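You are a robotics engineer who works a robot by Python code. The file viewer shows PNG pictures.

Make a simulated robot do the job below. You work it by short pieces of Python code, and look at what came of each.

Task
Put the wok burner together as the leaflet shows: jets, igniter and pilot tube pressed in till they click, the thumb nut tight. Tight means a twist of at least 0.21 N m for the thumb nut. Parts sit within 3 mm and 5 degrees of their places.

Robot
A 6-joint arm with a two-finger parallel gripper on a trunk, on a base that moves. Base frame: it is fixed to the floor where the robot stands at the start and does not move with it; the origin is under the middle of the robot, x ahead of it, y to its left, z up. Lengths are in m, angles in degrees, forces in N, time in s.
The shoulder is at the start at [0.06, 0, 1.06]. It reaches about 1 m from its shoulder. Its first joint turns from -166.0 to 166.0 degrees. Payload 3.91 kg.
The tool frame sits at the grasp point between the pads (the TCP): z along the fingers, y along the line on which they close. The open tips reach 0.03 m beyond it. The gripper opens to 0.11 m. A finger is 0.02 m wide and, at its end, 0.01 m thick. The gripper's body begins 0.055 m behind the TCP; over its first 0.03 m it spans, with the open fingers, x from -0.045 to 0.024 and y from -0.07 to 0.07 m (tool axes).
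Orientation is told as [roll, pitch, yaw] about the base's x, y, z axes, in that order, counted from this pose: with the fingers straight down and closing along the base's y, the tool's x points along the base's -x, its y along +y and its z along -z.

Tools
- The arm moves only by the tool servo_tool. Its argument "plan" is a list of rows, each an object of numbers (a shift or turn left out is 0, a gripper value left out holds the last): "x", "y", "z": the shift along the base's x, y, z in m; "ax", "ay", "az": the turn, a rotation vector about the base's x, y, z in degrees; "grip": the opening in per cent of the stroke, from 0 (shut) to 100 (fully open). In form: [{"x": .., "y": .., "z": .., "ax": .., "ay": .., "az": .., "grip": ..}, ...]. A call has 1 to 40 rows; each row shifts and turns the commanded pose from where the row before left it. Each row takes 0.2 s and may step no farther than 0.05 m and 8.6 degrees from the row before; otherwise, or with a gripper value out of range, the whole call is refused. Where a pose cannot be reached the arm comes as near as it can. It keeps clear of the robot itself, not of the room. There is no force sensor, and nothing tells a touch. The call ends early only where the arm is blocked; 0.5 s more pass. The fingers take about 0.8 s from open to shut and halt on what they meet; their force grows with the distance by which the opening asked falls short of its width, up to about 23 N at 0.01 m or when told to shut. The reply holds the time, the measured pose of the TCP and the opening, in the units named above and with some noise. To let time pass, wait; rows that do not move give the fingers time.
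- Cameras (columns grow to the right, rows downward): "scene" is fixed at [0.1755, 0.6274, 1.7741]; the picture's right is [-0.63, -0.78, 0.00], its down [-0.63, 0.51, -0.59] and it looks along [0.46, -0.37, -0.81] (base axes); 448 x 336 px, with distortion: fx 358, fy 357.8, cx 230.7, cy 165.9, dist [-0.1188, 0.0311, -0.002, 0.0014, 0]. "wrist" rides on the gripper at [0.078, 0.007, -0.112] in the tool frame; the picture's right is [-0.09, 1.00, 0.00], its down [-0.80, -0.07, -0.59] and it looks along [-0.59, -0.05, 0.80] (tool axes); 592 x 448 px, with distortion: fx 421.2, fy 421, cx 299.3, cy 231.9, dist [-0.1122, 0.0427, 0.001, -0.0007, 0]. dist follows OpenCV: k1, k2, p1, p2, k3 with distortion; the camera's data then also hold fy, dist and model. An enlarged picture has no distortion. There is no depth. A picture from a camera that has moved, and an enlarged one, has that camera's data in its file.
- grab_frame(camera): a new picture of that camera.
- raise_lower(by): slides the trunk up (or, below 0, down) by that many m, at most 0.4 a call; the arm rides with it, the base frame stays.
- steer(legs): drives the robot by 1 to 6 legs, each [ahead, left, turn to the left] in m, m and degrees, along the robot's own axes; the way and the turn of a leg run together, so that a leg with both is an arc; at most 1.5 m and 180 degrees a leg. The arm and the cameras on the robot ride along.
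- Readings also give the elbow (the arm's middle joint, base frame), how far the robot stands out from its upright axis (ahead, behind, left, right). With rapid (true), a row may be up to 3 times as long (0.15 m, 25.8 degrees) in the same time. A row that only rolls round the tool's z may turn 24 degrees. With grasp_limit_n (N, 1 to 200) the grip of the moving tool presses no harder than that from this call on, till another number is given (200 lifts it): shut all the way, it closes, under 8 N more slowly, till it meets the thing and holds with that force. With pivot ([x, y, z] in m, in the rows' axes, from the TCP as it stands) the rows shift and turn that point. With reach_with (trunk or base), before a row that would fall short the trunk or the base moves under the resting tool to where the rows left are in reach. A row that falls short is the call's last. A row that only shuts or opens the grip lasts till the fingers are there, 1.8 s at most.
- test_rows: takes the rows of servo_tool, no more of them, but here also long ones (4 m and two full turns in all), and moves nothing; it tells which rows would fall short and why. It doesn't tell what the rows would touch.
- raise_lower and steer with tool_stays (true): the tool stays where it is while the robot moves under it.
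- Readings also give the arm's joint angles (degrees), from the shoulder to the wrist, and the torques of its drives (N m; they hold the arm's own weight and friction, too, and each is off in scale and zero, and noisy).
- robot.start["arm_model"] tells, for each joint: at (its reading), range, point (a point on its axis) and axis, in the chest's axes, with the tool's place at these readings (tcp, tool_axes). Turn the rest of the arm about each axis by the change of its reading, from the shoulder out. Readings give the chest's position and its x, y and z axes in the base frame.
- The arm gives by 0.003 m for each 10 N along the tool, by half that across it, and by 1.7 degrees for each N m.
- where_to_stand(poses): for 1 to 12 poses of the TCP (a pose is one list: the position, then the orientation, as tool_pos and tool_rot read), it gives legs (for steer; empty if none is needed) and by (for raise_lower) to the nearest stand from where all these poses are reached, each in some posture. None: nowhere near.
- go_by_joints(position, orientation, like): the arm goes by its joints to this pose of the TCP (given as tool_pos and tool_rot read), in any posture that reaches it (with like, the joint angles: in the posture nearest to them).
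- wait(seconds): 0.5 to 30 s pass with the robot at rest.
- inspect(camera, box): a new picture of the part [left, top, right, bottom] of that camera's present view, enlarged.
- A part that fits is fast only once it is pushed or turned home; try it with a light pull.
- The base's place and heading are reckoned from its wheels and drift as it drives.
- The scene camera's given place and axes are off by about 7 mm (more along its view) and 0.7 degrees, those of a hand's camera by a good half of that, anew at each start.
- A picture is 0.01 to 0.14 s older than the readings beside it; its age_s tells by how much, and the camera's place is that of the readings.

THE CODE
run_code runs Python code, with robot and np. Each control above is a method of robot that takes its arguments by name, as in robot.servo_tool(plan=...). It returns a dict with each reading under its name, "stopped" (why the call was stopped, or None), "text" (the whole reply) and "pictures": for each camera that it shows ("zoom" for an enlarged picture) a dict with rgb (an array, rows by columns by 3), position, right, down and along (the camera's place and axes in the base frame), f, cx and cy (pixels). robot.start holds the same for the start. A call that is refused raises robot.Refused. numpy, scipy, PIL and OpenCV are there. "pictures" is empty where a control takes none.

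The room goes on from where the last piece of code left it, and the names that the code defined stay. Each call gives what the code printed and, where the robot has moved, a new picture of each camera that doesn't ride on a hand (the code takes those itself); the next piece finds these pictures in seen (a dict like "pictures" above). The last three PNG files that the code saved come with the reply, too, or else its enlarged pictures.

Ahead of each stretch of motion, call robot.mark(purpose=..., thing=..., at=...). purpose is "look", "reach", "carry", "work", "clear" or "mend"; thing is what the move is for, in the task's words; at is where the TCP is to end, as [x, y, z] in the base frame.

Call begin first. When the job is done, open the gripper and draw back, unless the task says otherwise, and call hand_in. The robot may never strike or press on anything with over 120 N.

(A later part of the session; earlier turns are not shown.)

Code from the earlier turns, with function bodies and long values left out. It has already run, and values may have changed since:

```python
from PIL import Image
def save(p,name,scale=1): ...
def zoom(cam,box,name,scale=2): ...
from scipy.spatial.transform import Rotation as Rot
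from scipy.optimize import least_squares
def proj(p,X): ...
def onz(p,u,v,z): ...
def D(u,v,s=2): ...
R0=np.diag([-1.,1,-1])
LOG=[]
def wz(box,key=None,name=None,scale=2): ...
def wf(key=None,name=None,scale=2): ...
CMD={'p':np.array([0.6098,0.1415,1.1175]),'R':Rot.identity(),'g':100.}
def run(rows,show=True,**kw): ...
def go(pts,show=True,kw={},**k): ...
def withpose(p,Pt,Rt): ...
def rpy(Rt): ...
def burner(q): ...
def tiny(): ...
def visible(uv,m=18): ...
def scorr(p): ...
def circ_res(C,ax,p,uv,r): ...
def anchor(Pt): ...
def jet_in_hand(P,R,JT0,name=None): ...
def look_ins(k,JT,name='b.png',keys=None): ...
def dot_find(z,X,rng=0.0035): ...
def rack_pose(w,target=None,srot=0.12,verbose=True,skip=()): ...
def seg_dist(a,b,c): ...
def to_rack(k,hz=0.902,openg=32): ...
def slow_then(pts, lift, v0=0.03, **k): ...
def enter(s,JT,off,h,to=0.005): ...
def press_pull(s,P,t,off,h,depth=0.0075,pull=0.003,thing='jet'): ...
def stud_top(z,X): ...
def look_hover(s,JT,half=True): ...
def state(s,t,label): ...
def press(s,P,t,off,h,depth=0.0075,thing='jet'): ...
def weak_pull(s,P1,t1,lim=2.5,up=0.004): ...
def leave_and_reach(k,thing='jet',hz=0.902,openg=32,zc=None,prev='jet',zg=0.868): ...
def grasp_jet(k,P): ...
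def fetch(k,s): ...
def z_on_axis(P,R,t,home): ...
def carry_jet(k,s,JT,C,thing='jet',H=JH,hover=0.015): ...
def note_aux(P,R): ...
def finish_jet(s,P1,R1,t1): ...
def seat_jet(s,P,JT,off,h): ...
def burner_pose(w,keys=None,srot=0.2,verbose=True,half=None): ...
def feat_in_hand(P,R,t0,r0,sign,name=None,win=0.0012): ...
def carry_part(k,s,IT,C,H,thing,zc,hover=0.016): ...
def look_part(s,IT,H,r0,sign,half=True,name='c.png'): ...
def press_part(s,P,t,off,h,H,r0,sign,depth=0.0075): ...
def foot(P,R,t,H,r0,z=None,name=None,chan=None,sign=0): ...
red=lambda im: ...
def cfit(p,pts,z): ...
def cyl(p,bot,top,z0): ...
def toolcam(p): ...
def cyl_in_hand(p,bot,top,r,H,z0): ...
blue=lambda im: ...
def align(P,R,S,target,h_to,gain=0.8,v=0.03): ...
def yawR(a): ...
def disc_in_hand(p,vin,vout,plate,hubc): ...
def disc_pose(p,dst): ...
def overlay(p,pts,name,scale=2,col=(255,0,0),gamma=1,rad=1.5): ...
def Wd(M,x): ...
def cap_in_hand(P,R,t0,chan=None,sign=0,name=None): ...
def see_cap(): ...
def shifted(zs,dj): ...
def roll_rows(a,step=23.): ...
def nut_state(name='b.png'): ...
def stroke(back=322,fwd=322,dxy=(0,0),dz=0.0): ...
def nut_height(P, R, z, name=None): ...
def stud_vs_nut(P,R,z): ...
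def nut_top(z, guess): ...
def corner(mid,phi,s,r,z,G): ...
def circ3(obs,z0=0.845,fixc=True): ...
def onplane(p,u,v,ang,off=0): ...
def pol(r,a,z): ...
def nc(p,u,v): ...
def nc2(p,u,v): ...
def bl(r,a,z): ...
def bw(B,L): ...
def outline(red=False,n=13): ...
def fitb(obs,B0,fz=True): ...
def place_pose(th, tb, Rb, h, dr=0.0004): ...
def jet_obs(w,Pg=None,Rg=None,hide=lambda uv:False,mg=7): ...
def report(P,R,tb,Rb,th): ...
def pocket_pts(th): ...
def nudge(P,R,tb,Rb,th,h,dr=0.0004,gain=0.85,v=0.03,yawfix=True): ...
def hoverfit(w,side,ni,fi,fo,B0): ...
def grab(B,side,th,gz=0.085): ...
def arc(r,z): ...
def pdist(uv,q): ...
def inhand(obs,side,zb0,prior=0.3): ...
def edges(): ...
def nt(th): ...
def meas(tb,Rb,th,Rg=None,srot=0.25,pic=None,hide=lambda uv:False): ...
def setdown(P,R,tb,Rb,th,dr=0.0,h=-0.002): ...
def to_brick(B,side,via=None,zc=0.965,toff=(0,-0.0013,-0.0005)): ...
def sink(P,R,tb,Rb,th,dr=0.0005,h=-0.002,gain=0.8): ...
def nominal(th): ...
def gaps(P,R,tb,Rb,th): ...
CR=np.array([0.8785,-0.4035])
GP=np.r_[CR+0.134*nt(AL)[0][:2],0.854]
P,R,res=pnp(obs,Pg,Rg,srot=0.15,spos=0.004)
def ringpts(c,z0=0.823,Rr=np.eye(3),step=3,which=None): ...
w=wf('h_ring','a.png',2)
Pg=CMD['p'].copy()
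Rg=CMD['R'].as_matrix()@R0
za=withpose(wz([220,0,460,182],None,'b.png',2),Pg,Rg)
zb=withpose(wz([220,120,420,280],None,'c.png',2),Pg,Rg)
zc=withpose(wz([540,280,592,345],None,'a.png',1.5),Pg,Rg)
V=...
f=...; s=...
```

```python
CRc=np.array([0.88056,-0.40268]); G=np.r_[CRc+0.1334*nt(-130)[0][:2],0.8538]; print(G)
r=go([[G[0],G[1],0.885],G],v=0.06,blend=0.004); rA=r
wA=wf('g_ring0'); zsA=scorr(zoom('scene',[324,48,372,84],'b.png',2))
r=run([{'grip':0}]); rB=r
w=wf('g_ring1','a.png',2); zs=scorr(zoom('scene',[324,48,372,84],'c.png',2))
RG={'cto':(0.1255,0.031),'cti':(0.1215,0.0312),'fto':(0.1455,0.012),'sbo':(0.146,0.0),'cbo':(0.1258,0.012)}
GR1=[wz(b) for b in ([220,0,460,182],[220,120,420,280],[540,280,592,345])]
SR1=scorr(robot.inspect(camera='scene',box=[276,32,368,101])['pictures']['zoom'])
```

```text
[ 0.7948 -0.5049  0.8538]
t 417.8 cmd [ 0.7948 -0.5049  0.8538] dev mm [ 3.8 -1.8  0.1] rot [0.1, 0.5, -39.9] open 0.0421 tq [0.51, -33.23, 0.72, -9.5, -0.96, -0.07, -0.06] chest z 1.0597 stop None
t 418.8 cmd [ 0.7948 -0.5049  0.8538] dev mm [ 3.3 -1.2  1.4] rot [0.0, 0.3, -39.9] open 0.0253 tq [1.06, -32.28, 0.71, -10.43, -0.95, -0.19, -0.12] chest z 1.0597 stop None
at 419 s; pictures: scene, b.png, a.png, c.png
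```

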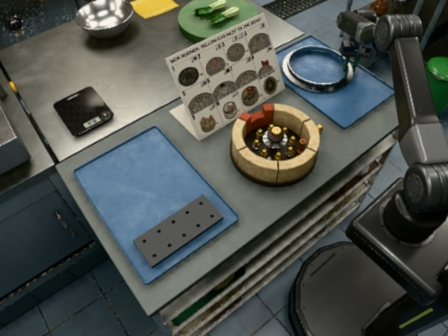

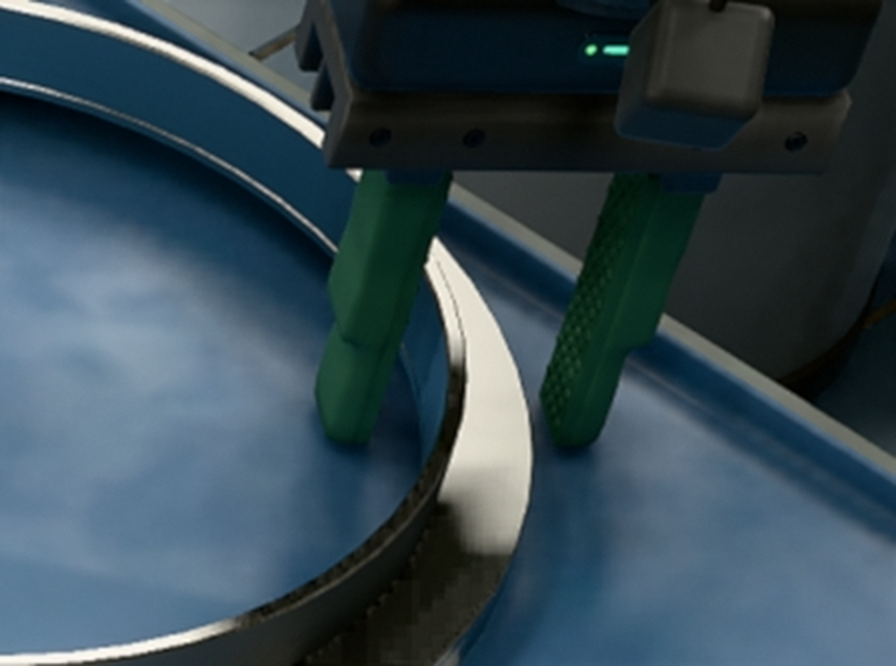

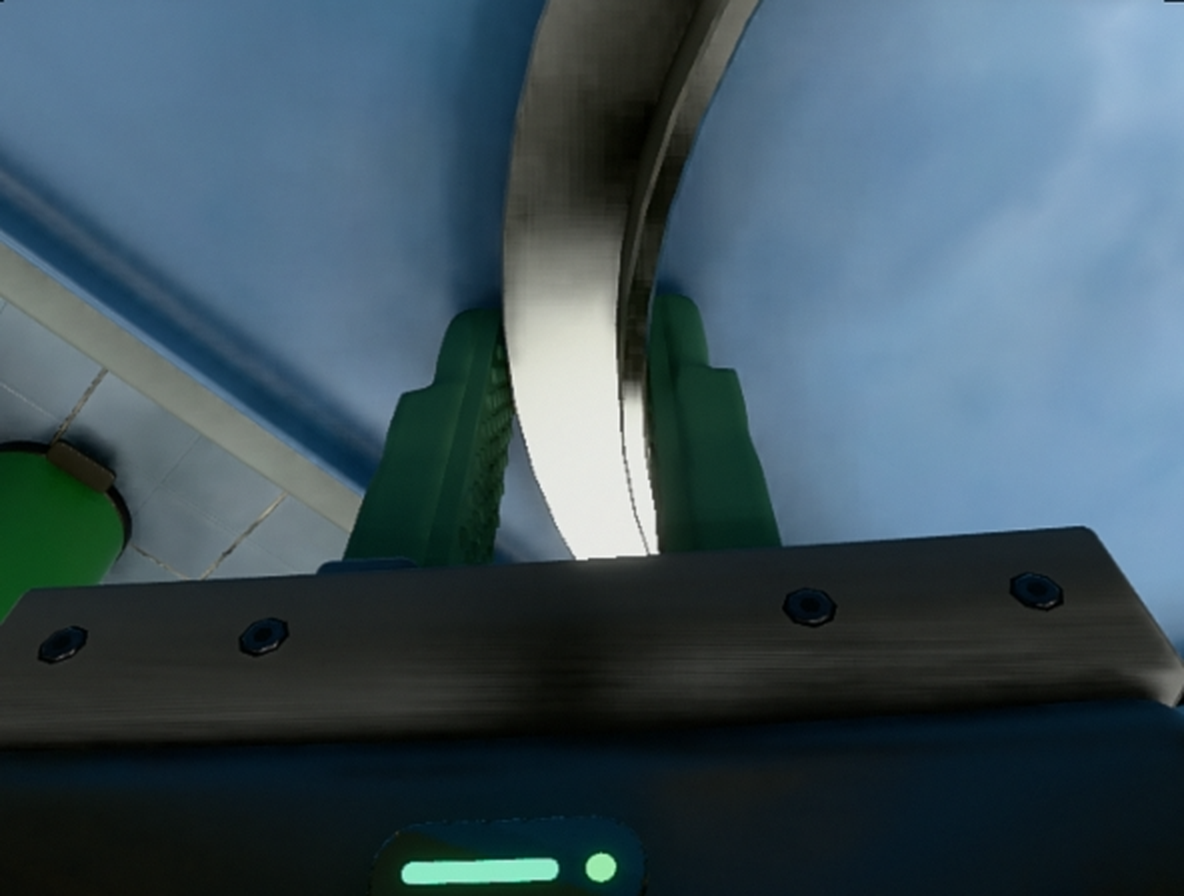

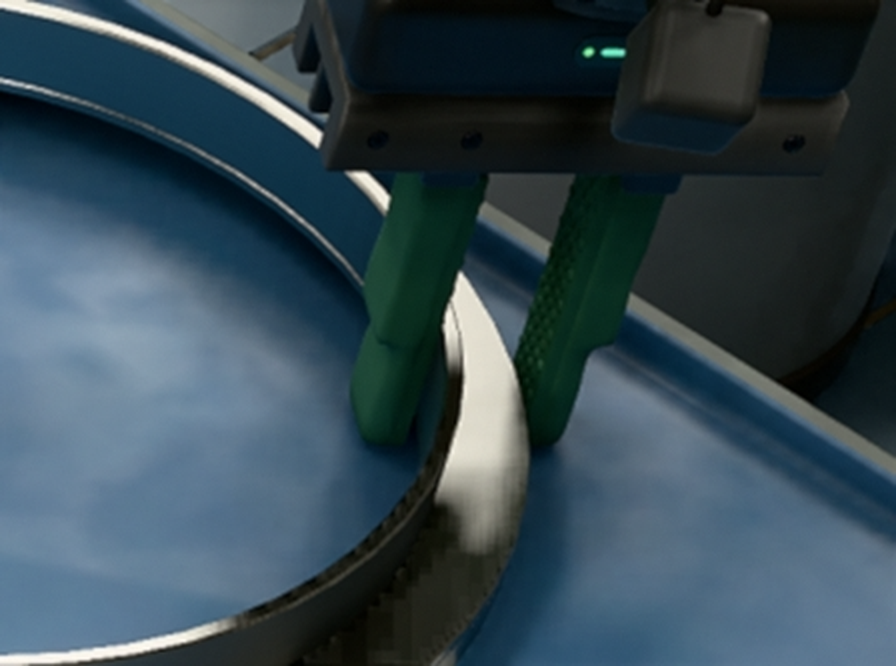

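```python
robot.mark(purpose='carry',thing='steel ring',at=[0.811,0.015,0.937])
r=go([CMD['p']+[0,0,0.015]],v=0.018); rC=r; print(r['joint angles'])
w=wf('g_ring2','a.png',2)
SR2=scorr(zoom('scene',[276,32,368,101],'b.png',2))
save(SR1,'c.png',2)
GR2=[wz(b) for b in ([220,0,460,182],[220,120,420,280],[540,280,592,345])]
```

```text
t 420.7 cmd [ 0.7948 -0.5049  0.8688] dev mm [ 3.  -1.4  1.2] rot [0.2, 0.3, -39.4] open 0.0012 tq [3.21, -32.85, 0.8, -11.28, -1.43, -0.23, 0.24] chest z 1.0597 stop None
[33.4, 73.3, 0.0, 34.0, 0.2, 72.8, 6.4]
at 421 s; pictures: scene, a.png, b.png, c.png
```

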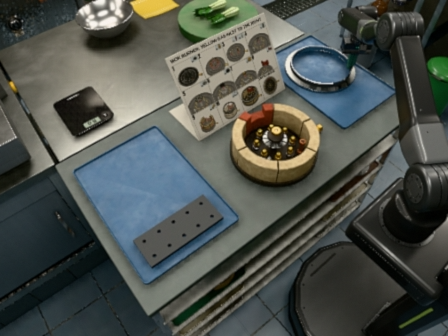

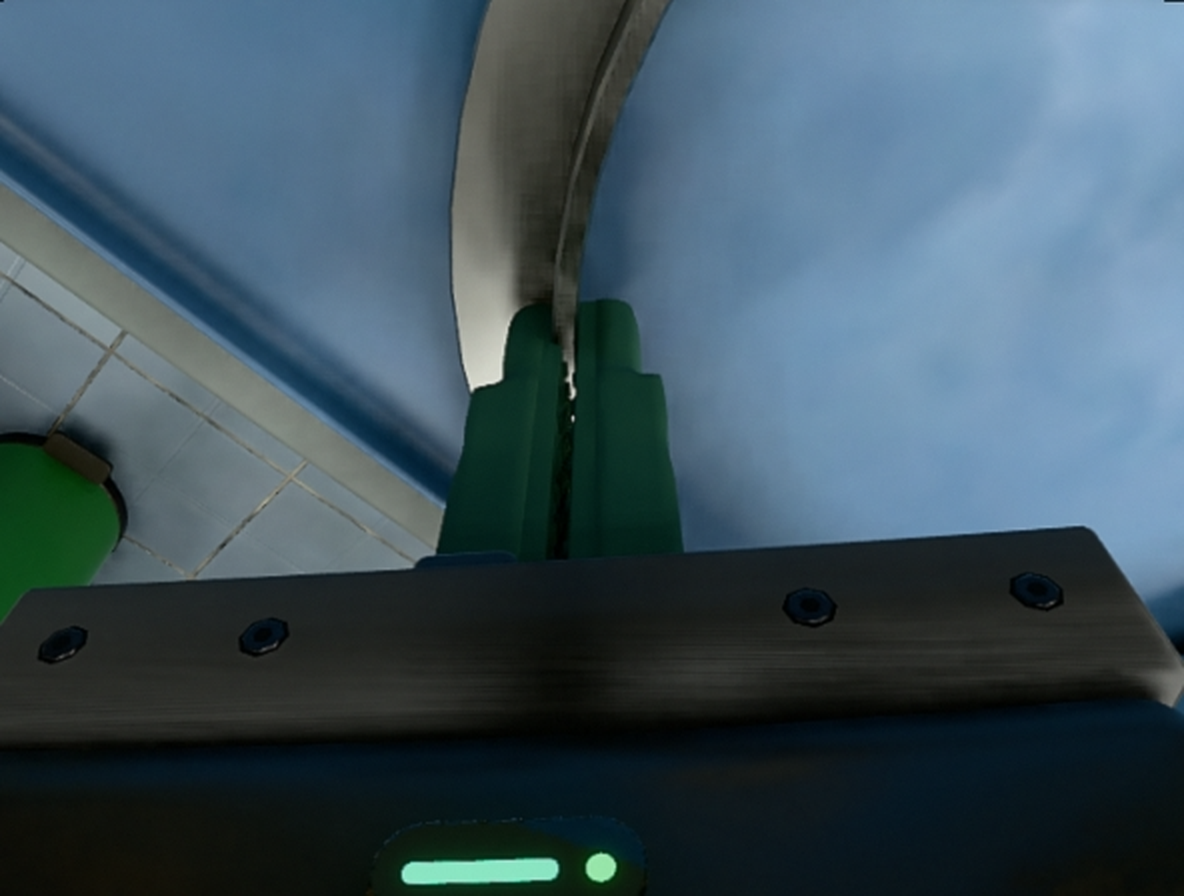

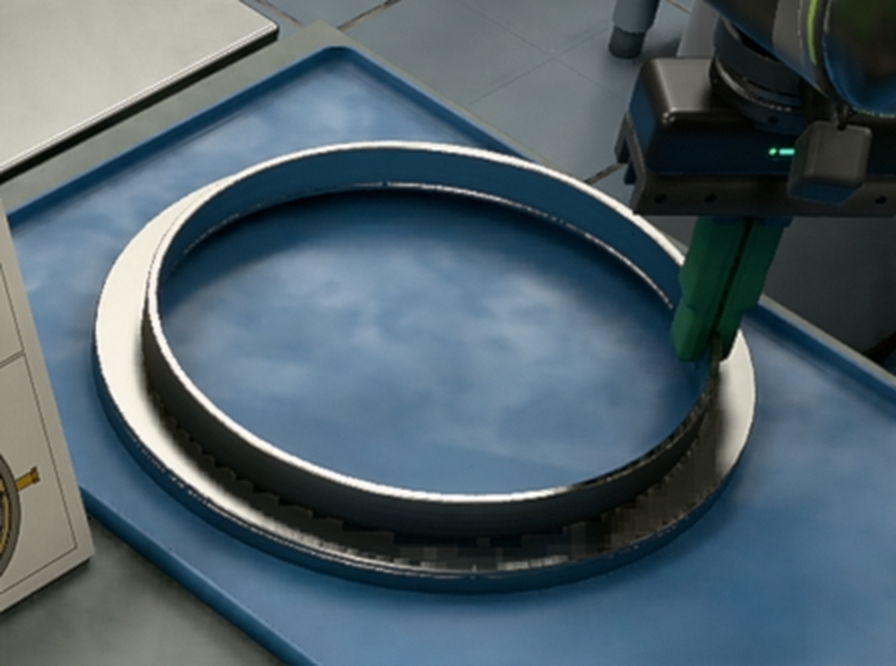

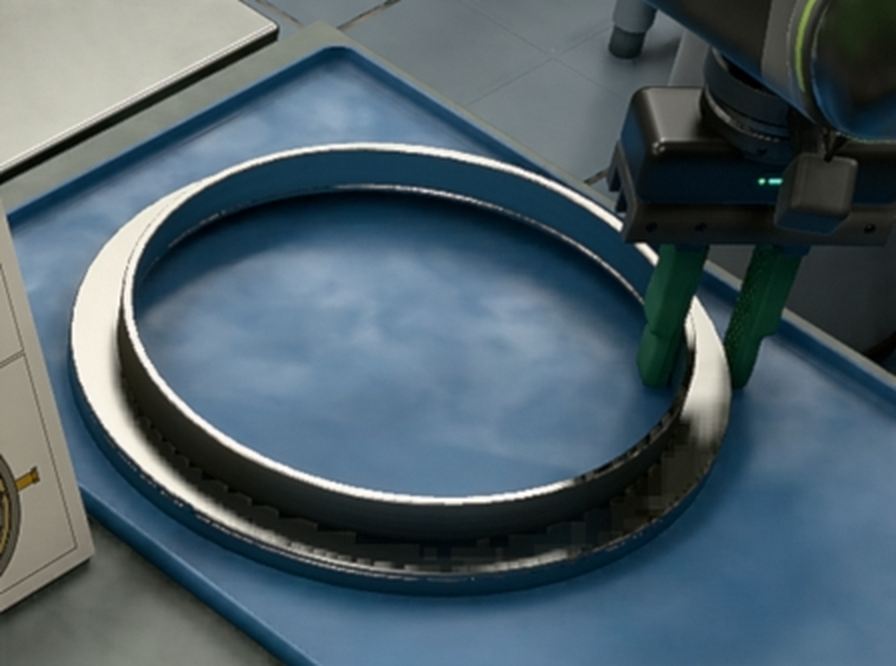

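```python
for i,l in enumerate(LOG):
    if l['tool_pos'][1]<-0.28 and l['tool_pos'][2]<0.91: print(i,l['clock'],l['tool_pos'],l['tool_rot'],l['opening'],l['joint torques'])
print(robot.start['text'][:3000])
save(GR2[1],'a.png',2); save(GR1[1],'b.png',2); zoom('scene',[330,56,366,83],'c.png',2);
```

```text
86 181.8 [0.6434, -0.5382, 0.8735] [0.1, 0.0, 0.3] 0.0233 [1.1, -30.02, 0.78, -9.38, -0.92, -0.12, -0.16]
93 199.5 [0.6624, -0.3442, 0.8635] [0.2, 0.2, -7.4] 0.0234 [0.99, -26.04, 0.73, -7.33, -0.78, 0.02, -0.18]
101 216.5 [0.6778, -0.464, 0.9016] [0.1, 0.1, 0.2] 0.0721 [0.44, -29.15, 0.74, -8.44, -0.91, -0.07, -0.07]
102 219.6 [0.6775, -0.4634, 0.8546] [0.1, 0.0, 0.1] 0.0548 [0.77, -29.15, 0.69, -8.72, -0.9, -0.09, -0.11]
104 229.2 [0.6781, -0.4639, 0.8958] [0.3, 0.1, 0.2] 0.0699 [0.5, -29.15, 0.67, -8.41, -0.89, -0.08, -0.08]
105 231.9 [0.6764, -0.4641, 0.8543] [0.2, 0.0, 0.2] 0.0549 [0.95, -29.2, 0.76, -8.54, -0.9, -0.1, -0.11]
106 233.1 [0.6775, -0.4633, 0.8654] [0.3, 0.1, 0.2] 0.0549 [0.89, -30.86, 0.66, -8.76, -0.92, -0.09, -0.19]
112 248.7 [0.6997, -0.5357, 0.9011] [0.1, -0.3, 89.8] 0.0463 [1.01, -32.2, 0.67, -9.58, -0.95, -0.07, -0.1]
113 251.9 [0.696, -0.5322, 0.8555] [-0.1, -0.1, 89.9] 0.0288 [1.58, -31.31, 0.78, -9.79, -0.9, -0.02, -0.19]
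114 253.2 [0.6965, -0.532, 0.8715] [-0.1, -0.1, 89.9] 0.0288 [0.78, -32.04, 0.72, -10.04, -0.95, 0.0, -0.13]
192 416.3 [0.7963, -0.5091, 0.8937] [0.1, 0.5, -39.9] 0.0421 [0.64, -32.88, 0.66, -9.81, -0.91, -0.02, -0.15]
193 417.8 [0.7986, -0.5067, 0.8539] [0.1, 0.5, -39.9] 0.0421 [0.51, -33.23, 0.72, -9.5, -0.96, -0.07, -0.06]
194 418.8 [0.7981, -0.5061, 0.8552] [0.0, 0.3, -39.9] 0.0253 [1.06, -32.28, 0.71, -10.43, -0.95, -0.19, -0.12]
195 420.7 [0.7978, -0.5063, 0.87] [0.2, 0.3, -39.4] 0.0012 [3.21, -32.85, 0.8, -11.28, -1.43, -0.23, 0.24]
clock: 0.0
tool_pos: [0.4489, 0.1398, 1.1184]
tool_rot: [-0.1, 0.0, 0.0]
opening: 0.1098
joint angles: [-29.0, 17.7, 0.0, 90.8, 0.0, 71.5, 29.0]
joint torques: [0.77, -13.83, 0.73, -9.73, -0.89, -0.03, -0.13]
elbow: [0.1318, 0.0425, 1.4823]
trunk travel left (down, up): [-0.475, 0.065]
robot x, y, heading: [0.0018, 0.0003, -0.0]
stands out: [0.498, 0.28, 0.28, 0.28]
chest position: [-0.0004, -0.001, 1.0594]
chest axes: [[1.0, 0.0, -0.0006], [0.0, 1.0, -0.0005], [0.0006, 0.0005, 1.0]]
at 421 s; pictures: a.png, b.png, c.png
```

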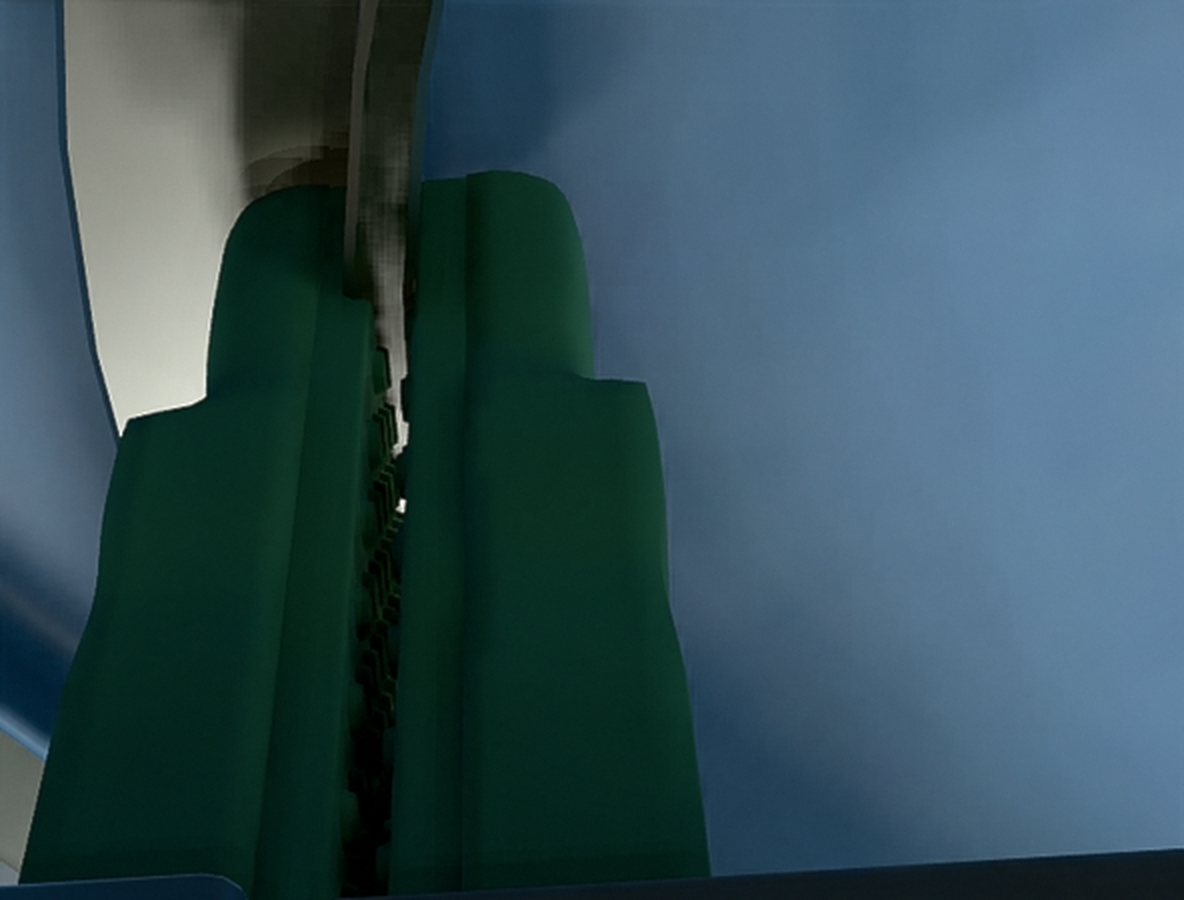

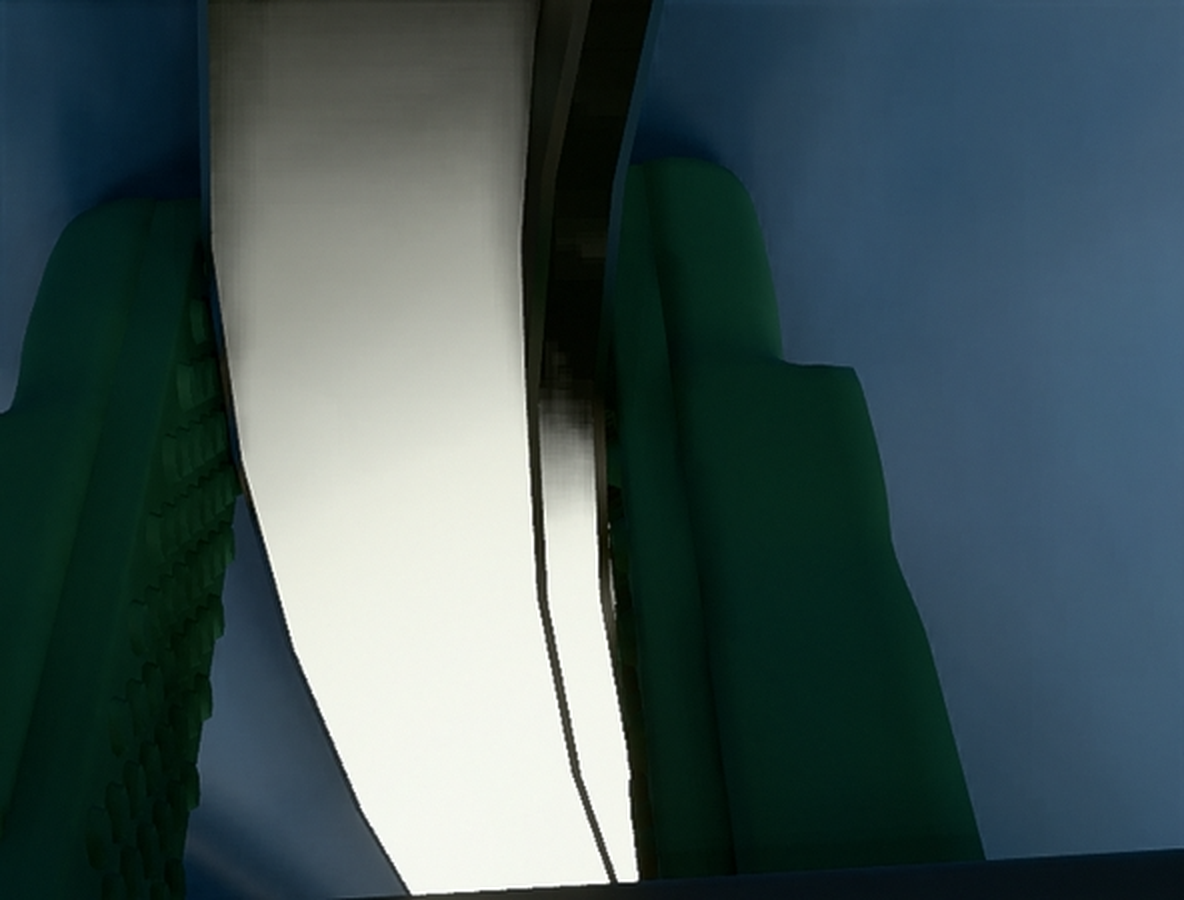

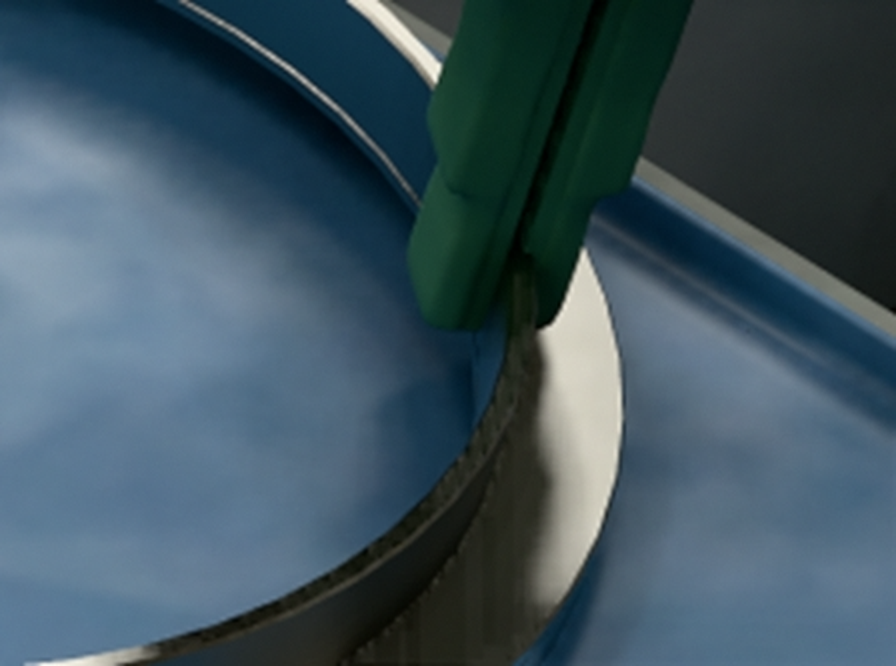

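```python
robot.mark(purpose='mend',thing='steel ring',at=[0.788,-0.513,0.854])
r=run([{'grip':38}])
Pg=CMD['p'].copy(); Rg=CMD['R'].as_matrix()@R0
w=wf('h_ring2','a.png',2)
za=withpose(wz([190,0,430,182],None,'b.png',2),Pg,Rg); zb=withpose(wz([190,120,390,280],None,'c.png',2),Pg,Rg)
SR3=scorr(robot.inspect(camera='scene',box=[276,32,368,101])['pictures']['zoom'])
```

```text
t 421.4 cmd [ 0.7948 -0.5049  0.8688] dev mm [ 3.3 -1.9  1.8] rot [0.2, 0.3, -39.9] open 0.0409 tq [0.31, -32.47, 0.72, -9.78, -0.91, 0.03, -0.07] chest z 1.0597 stop None
at 421 s; pictures: scene, a.png, b.png, c.png
```

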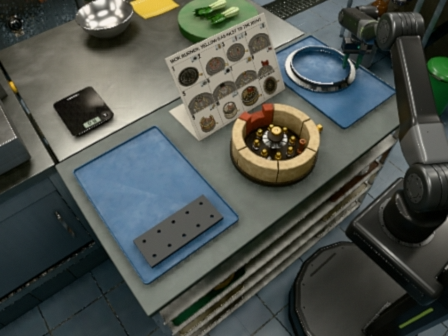

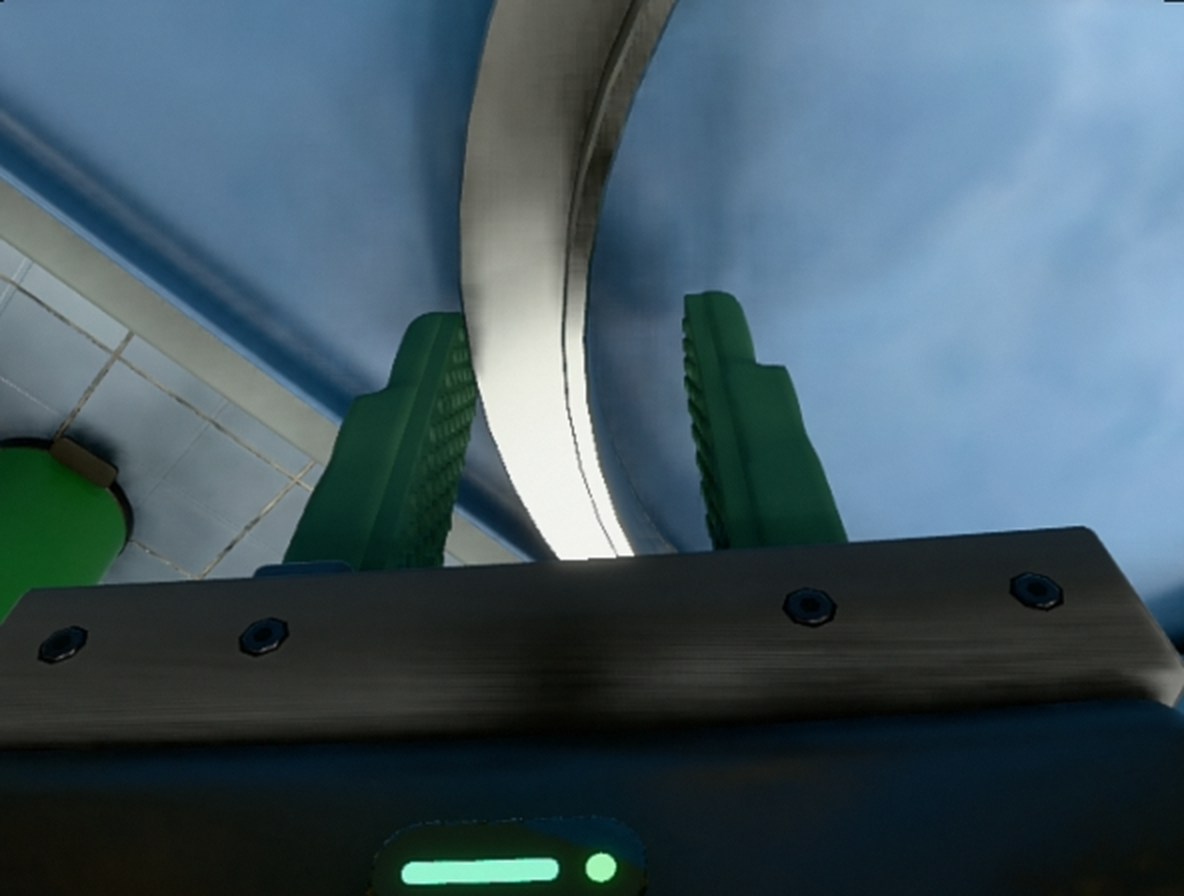

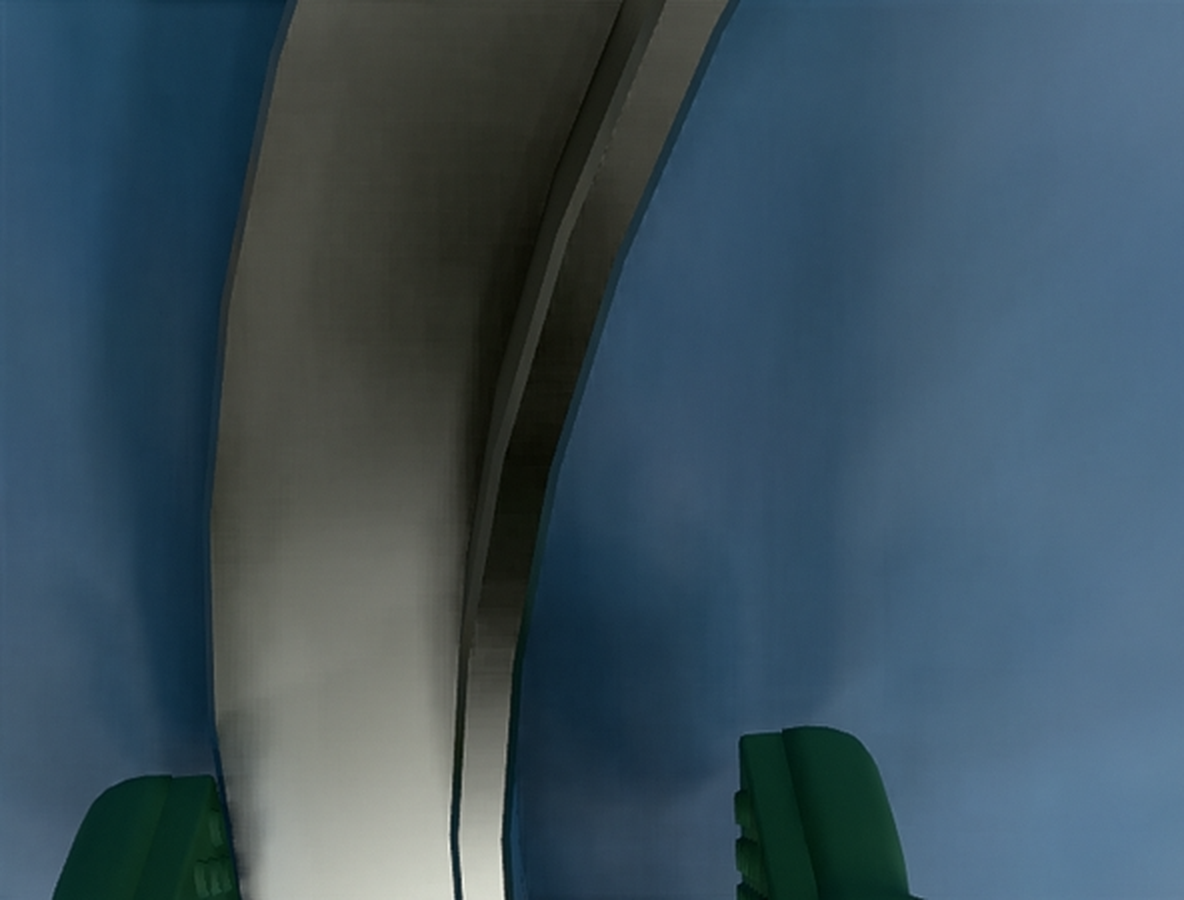

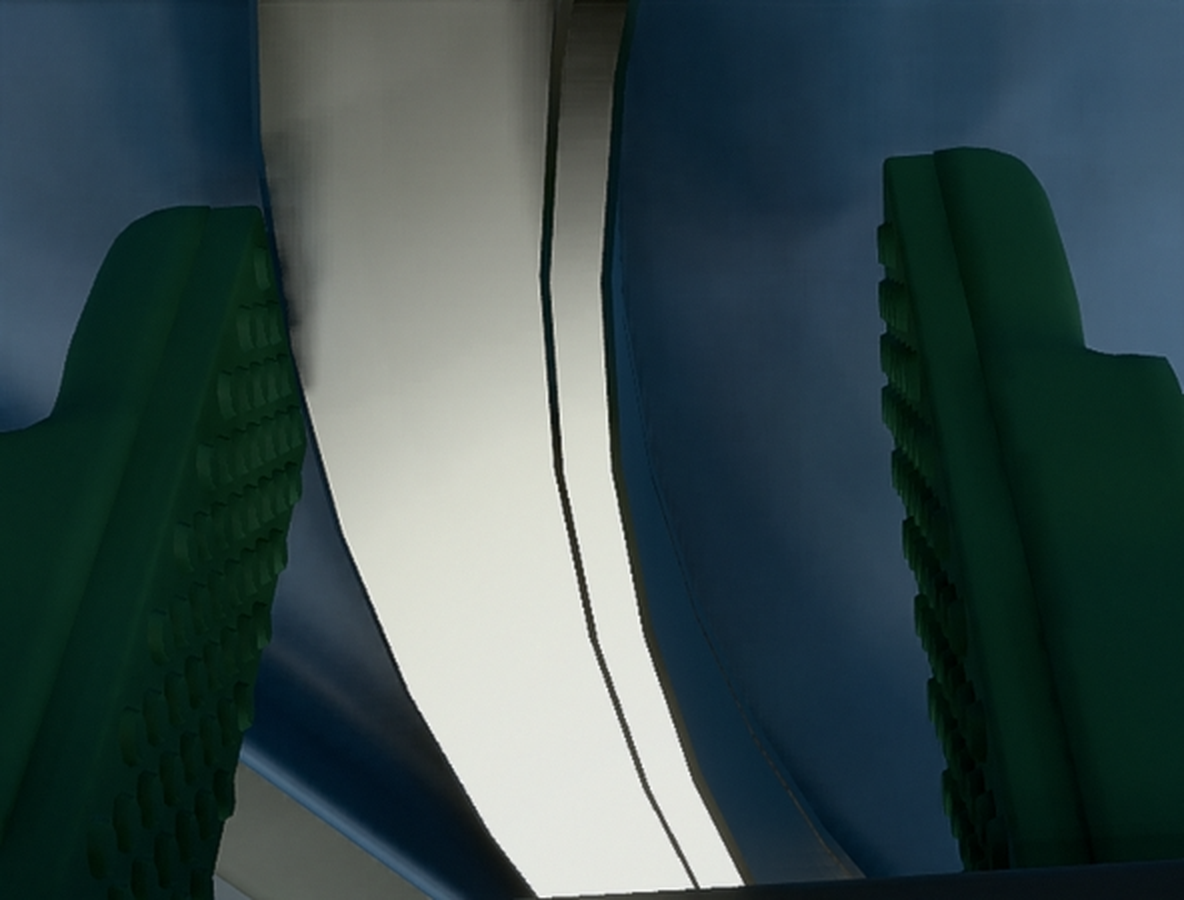

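```python
STEP=360/56; RF,RIc,ROc,ZTc,ZFl=0.146,0.1212,0.1257,0.0312,0.012; ch=0.0007
PAR={'fo':(RF,ZFl-ch),'fot':(RF-ch,ZFl),'ci':(RIc,ZTc-ch),'cit':(RIc+ch,ZTc),'cot':(ROc-ch,ZTc),'co':(ROc,ZTc-ch),'cb':(ROc,ZFl)}
def ringfit(V,c0,tilt=False,st=0.3):
    # V: list of (pic,u,v,kind); vertices of the 56-gon; pictures carry world poses
    c0=np.array(c0,float); A=np.array([np.degrees(np.arctan2(*(onz(p,*D(u,v),c0[2]+PAR[k][1])[:2]-c0[:2])[::-1])) for p,u,v,k in V])
    A=A[0]+(A-A[0]+180)%360-180
    ph=np.degrees(np.angle(np.exp(1j*np.radians((A-A[0])*56)).mean()))/56+A[0]; I=np.round((A-ph)/STEP)
    def f(q):
        Rr=Rot.from_rotvec([q[4],q[5],0]).as_matrix(); out=[]
        for (p,u,v,k),i in zip(V,I):
            a=np.radians(ph+STEP*i)+q[3]; r_,z_=PAR[k]; out+=list((proj(p,q[:3]+Rr@[r_*np.cos(a),r_*np.sin(a),z_])[0]-D(u,v))/p['f']*1e3)
        return np.r_[out,np.degrees(q[4:6])/st]
    s=least_squares(f,np.r_[c0,0,0,0],x_scale=1e-3,loss='soft_l1'); q=s.x
    print('idx',I,'centre',np.round(q[:3],5),'tilt',np.round(np.degrees(q[4:6]),2),'max res',np.round(np.abs(s.fun[:-2]).max(),1),'rms',np.round(np.sqrt((s.fun[:-2]**2).mean()),2))
    return q[:3],Rot.from_rotvec([q[4],q[5],0]).as_matrix()
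V=[(za,272,58,'fo'),(za,222,298,'fo'),(za,206,522,'fo'),(za,211,728,'fo'),(za,726,25,'ci'),(za,626,258,'ci'),(za,558,472,'ci'),(za,522,660,'ci'),(za,513,838,'ci'),
(zb,340,538,'fo'),(zb,408,695,'fo'),(zb,487,835,'fo'),(zb,601,283,'cit'),(zb,610,470,'cit'),(zb,642,635,'cit'),(zb,692,778,'cit'),(zb,551,283,'cot'),(zb,564,470,'cot'),(zb,597,638,'cot'),(zb,652,790,'cot')]
C2,R2=ringfit(V,[0.875,-0.410,0.823],st=0.1)
v=C2[:2]-Pg[:2]; print('hand radius',np.linalg.norm(v),np.degrees(np.arctan2(-v[1],-v[0])),'tips above ring bottom',Pg[2]-0.03-C2[2])
# first grip
P0=np.array([0.7948,-0.5049,0.8538]); g1=withpose(GR1[1],P0,Rg)
V=[(g1,205,245,'fo'),(g1,240,460,'fo'),(g1,293,650,'fo'),(g1,360,810,'fo'),(g1,548,600,'cot'),(g1,580,770,'cot'),(g1,601,600,'cit'),(g1,630,775,'cit')]
C1,R1_=ringfit(V,[0.8806,-0.4027,0.823],st=0.1); v=C1[:2]-P0[:2]; print('hand radius',np.linalg.norm(v),'tips above ring bottom',P0[2]-0.03-C1[2])
```

```text
idx [-0.  1.  2.  3. -1.  0.  1.  2.  3.  5.  6.  7.  3.  4.  5.  6.  3.  4.  5.  6.] centre [ 0.8757 -0.4112  0.8234] tilt [0.02 0.02] max res 3.7 rms 1.1
hand radius 0.12377758361827317 -130.81669884977703 tips above ring bottom 0.015357416885432351
idx [0. 1. 2. 3. 1. 2. 1. 2.] centre [ 0.8812 -0.4031  0.822 ] tilt [0.04 0.  ] max res 3.9 rms 1.34
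hand radius 0.13352796961145935 tips above ring bottom 0.001800005203245414
at 421 s; pictures: none, as the robot has not moved
```

```python
G=np.r_[C2[:2]+0.1335*nt(-130)[0][:2],0.8535]; print(G)
r=go([[G[0],G[1],0.868],G],v=0.04,blend=0.004)
r=run([{'grip':0},{},{}])
GA=[wz(b) for b in ([220,0,460,182],[220,120,420,280])]; SA=scorr(robot.inspect(camera='scene',box=[276,32,368,101])['pictures']['zoom'])
robot.mark(purpose='carry',thing='steel ring',at=[0.811,0.015,0.937])
r=go([CMD['p']+[0,0,0.005]],v=0.01)
GB=[wz(b) for b in ([220,0,460,182],[220,120,420,280])]; SB=scorr(robot.inspect(camera='scene',box=[276,32,368,101])['pictures']['zoom'])
def anag(a,b,name,s=2):
    A=a['rgb'].mean(2); B=b['rgb'].mean(2); im=np.stack([A,B,B],-1); im=(255*(im/255)**0.6).astype(np.uint8)
    Image.fromarray(im).resize((im.shape[1]*s,im.shape[0]*s),Image.LANCZOS).save(name)
anag(SA,SB,'a.png'); anag(GA[1],GB[1],'b.png'); anag(GA[0],GB[0],'c.png')
```

```text
[ 0.7899 -0.5135  0.8535]
t 422.9 cmd [ 0.7899 -0.5135  0.8535] dev mm [ 2.4 -1.5  1.3] rot [0.2, 0.3, -39.9] open 0.0409 tq [1.0, -32.18, 0.72, -10.1, -0.89, 0.05, -0.18] chest z 1.0597 stop None
t 424.0 cmd [ 0.7899 -0.5135  0.8535] dev mm [ 3.1 -2.2  1.3] rot [0.0, 0.3, -40.0] open 0.0251 tq [-0.16, -32.68, 0.6, -9.46, -0.72, -0.08, -0.23] chest z 1.0597 stop None
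t 425.3 cmd [ 0.7899 -0.5135  0.8585] dev mm [ 3.4 -1.7 -0.6] rot [-0.5, 0.2, -40.1] open 0.0251 tq [0.24, -36.75, 0.73, -11.39, -0.75, 0.01, -0.28] chest z 1.0596 stop None
at 425 s; pictures: scene, a.png, b.png, c.png
```

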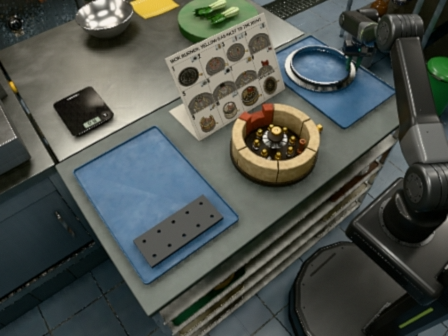

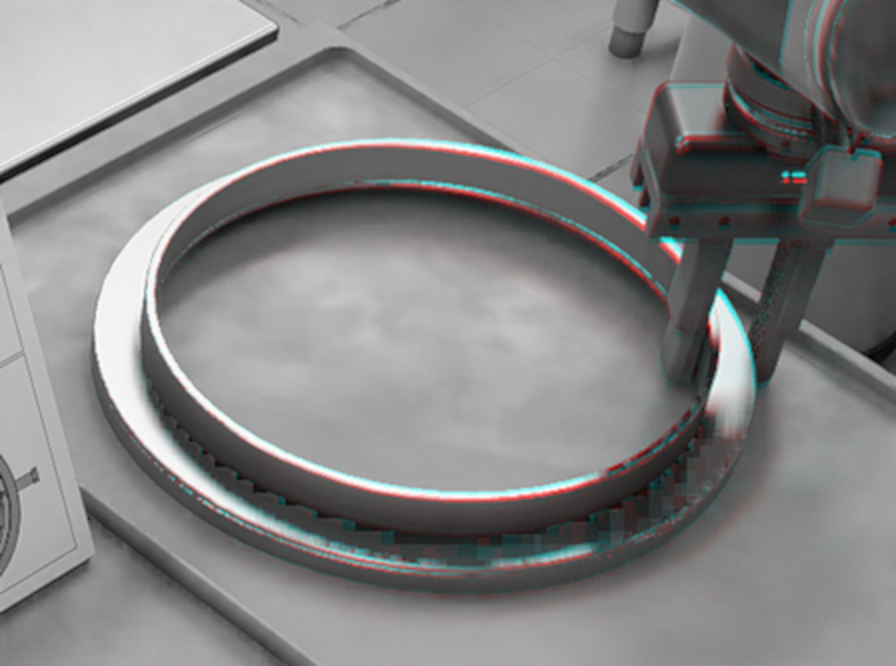

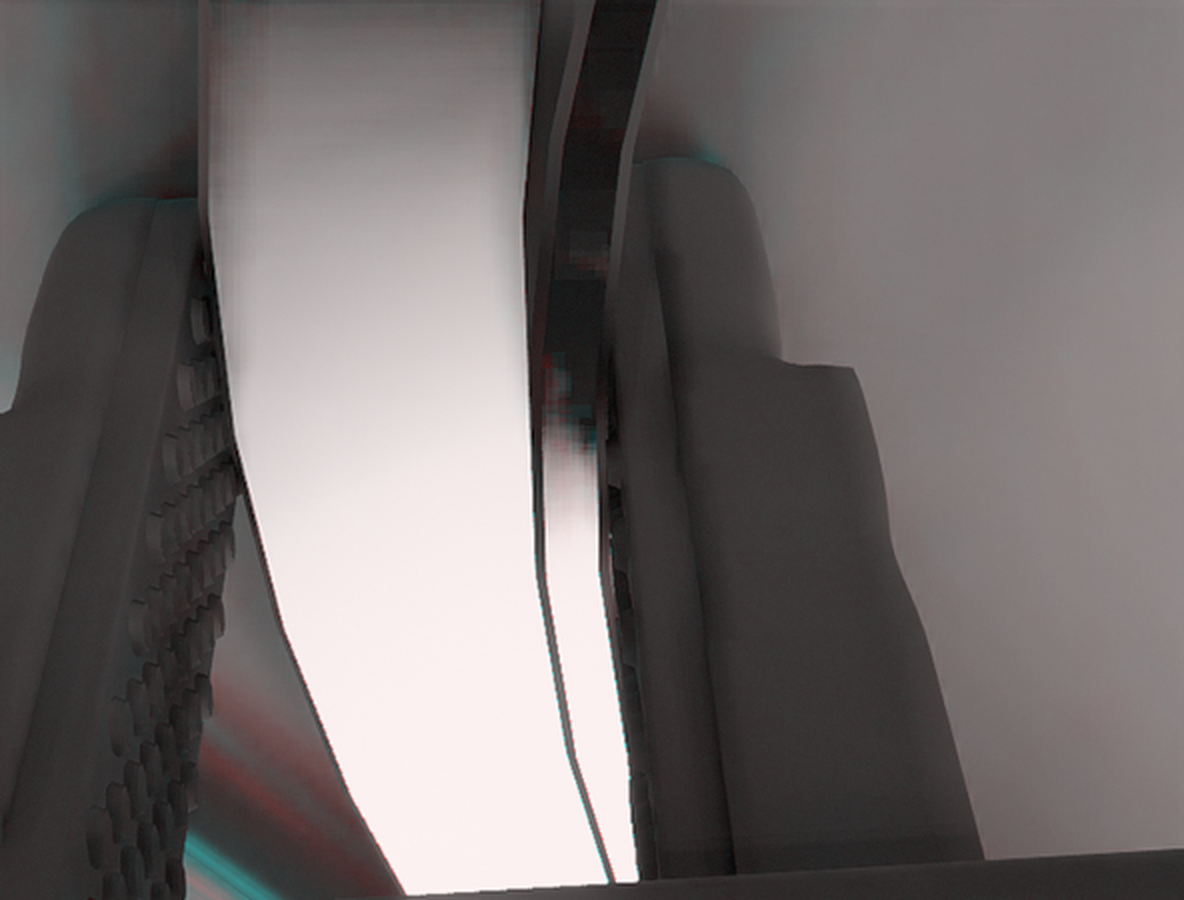

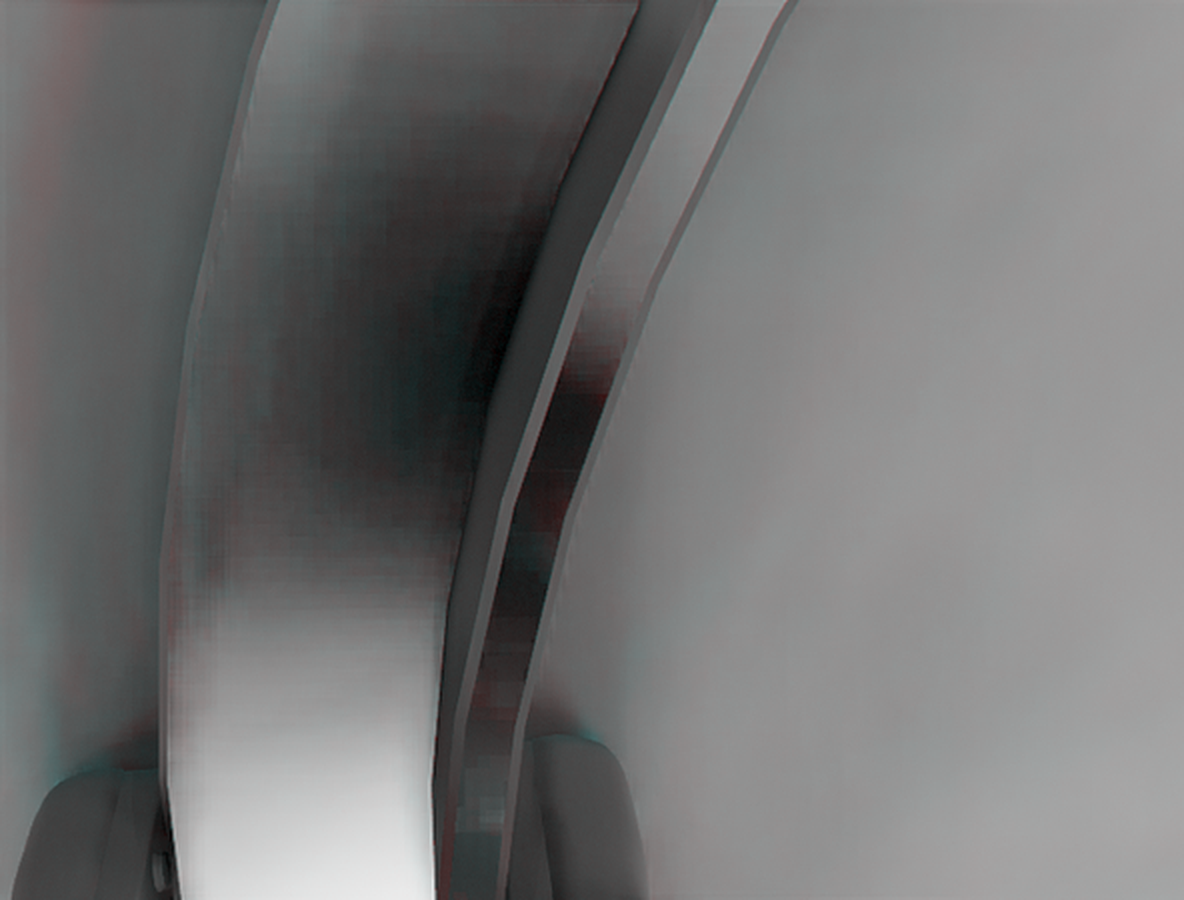

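```python
r=go([CMD['p']+[0,0,0.008]],v=0.012); print(r['joint angles'])
GC=[wz(b) for b in ([220,0,460,182],[220,120,420,280])]; SC_=scorr(robot.inspect(camera='scene',box=[276,32,368,101])['pictures']['zoom'])
anag(SA,SC_,'a.png'); anag(GA[1],GC[1],'b.png'); anag(GA[0],GC[0],'c.png')
```

```text
t 427.1 cmd [ 0.7899 -0.5135  0.8665] dev mm [ 2.9 -0.9  1.9] rot [-0.7, 0.1, -39.8] open 0.0256 tq [0.92, -37.62, 0.81, -13.05, -0.59, -0.05, -0.14] chest z 1.0601 stop None
[34.1, 73.6, 0.0, 33.8, -0.7, 72.6, 6.3]
at 427 s; pictures: scene, a.png, b.png, c.png
```

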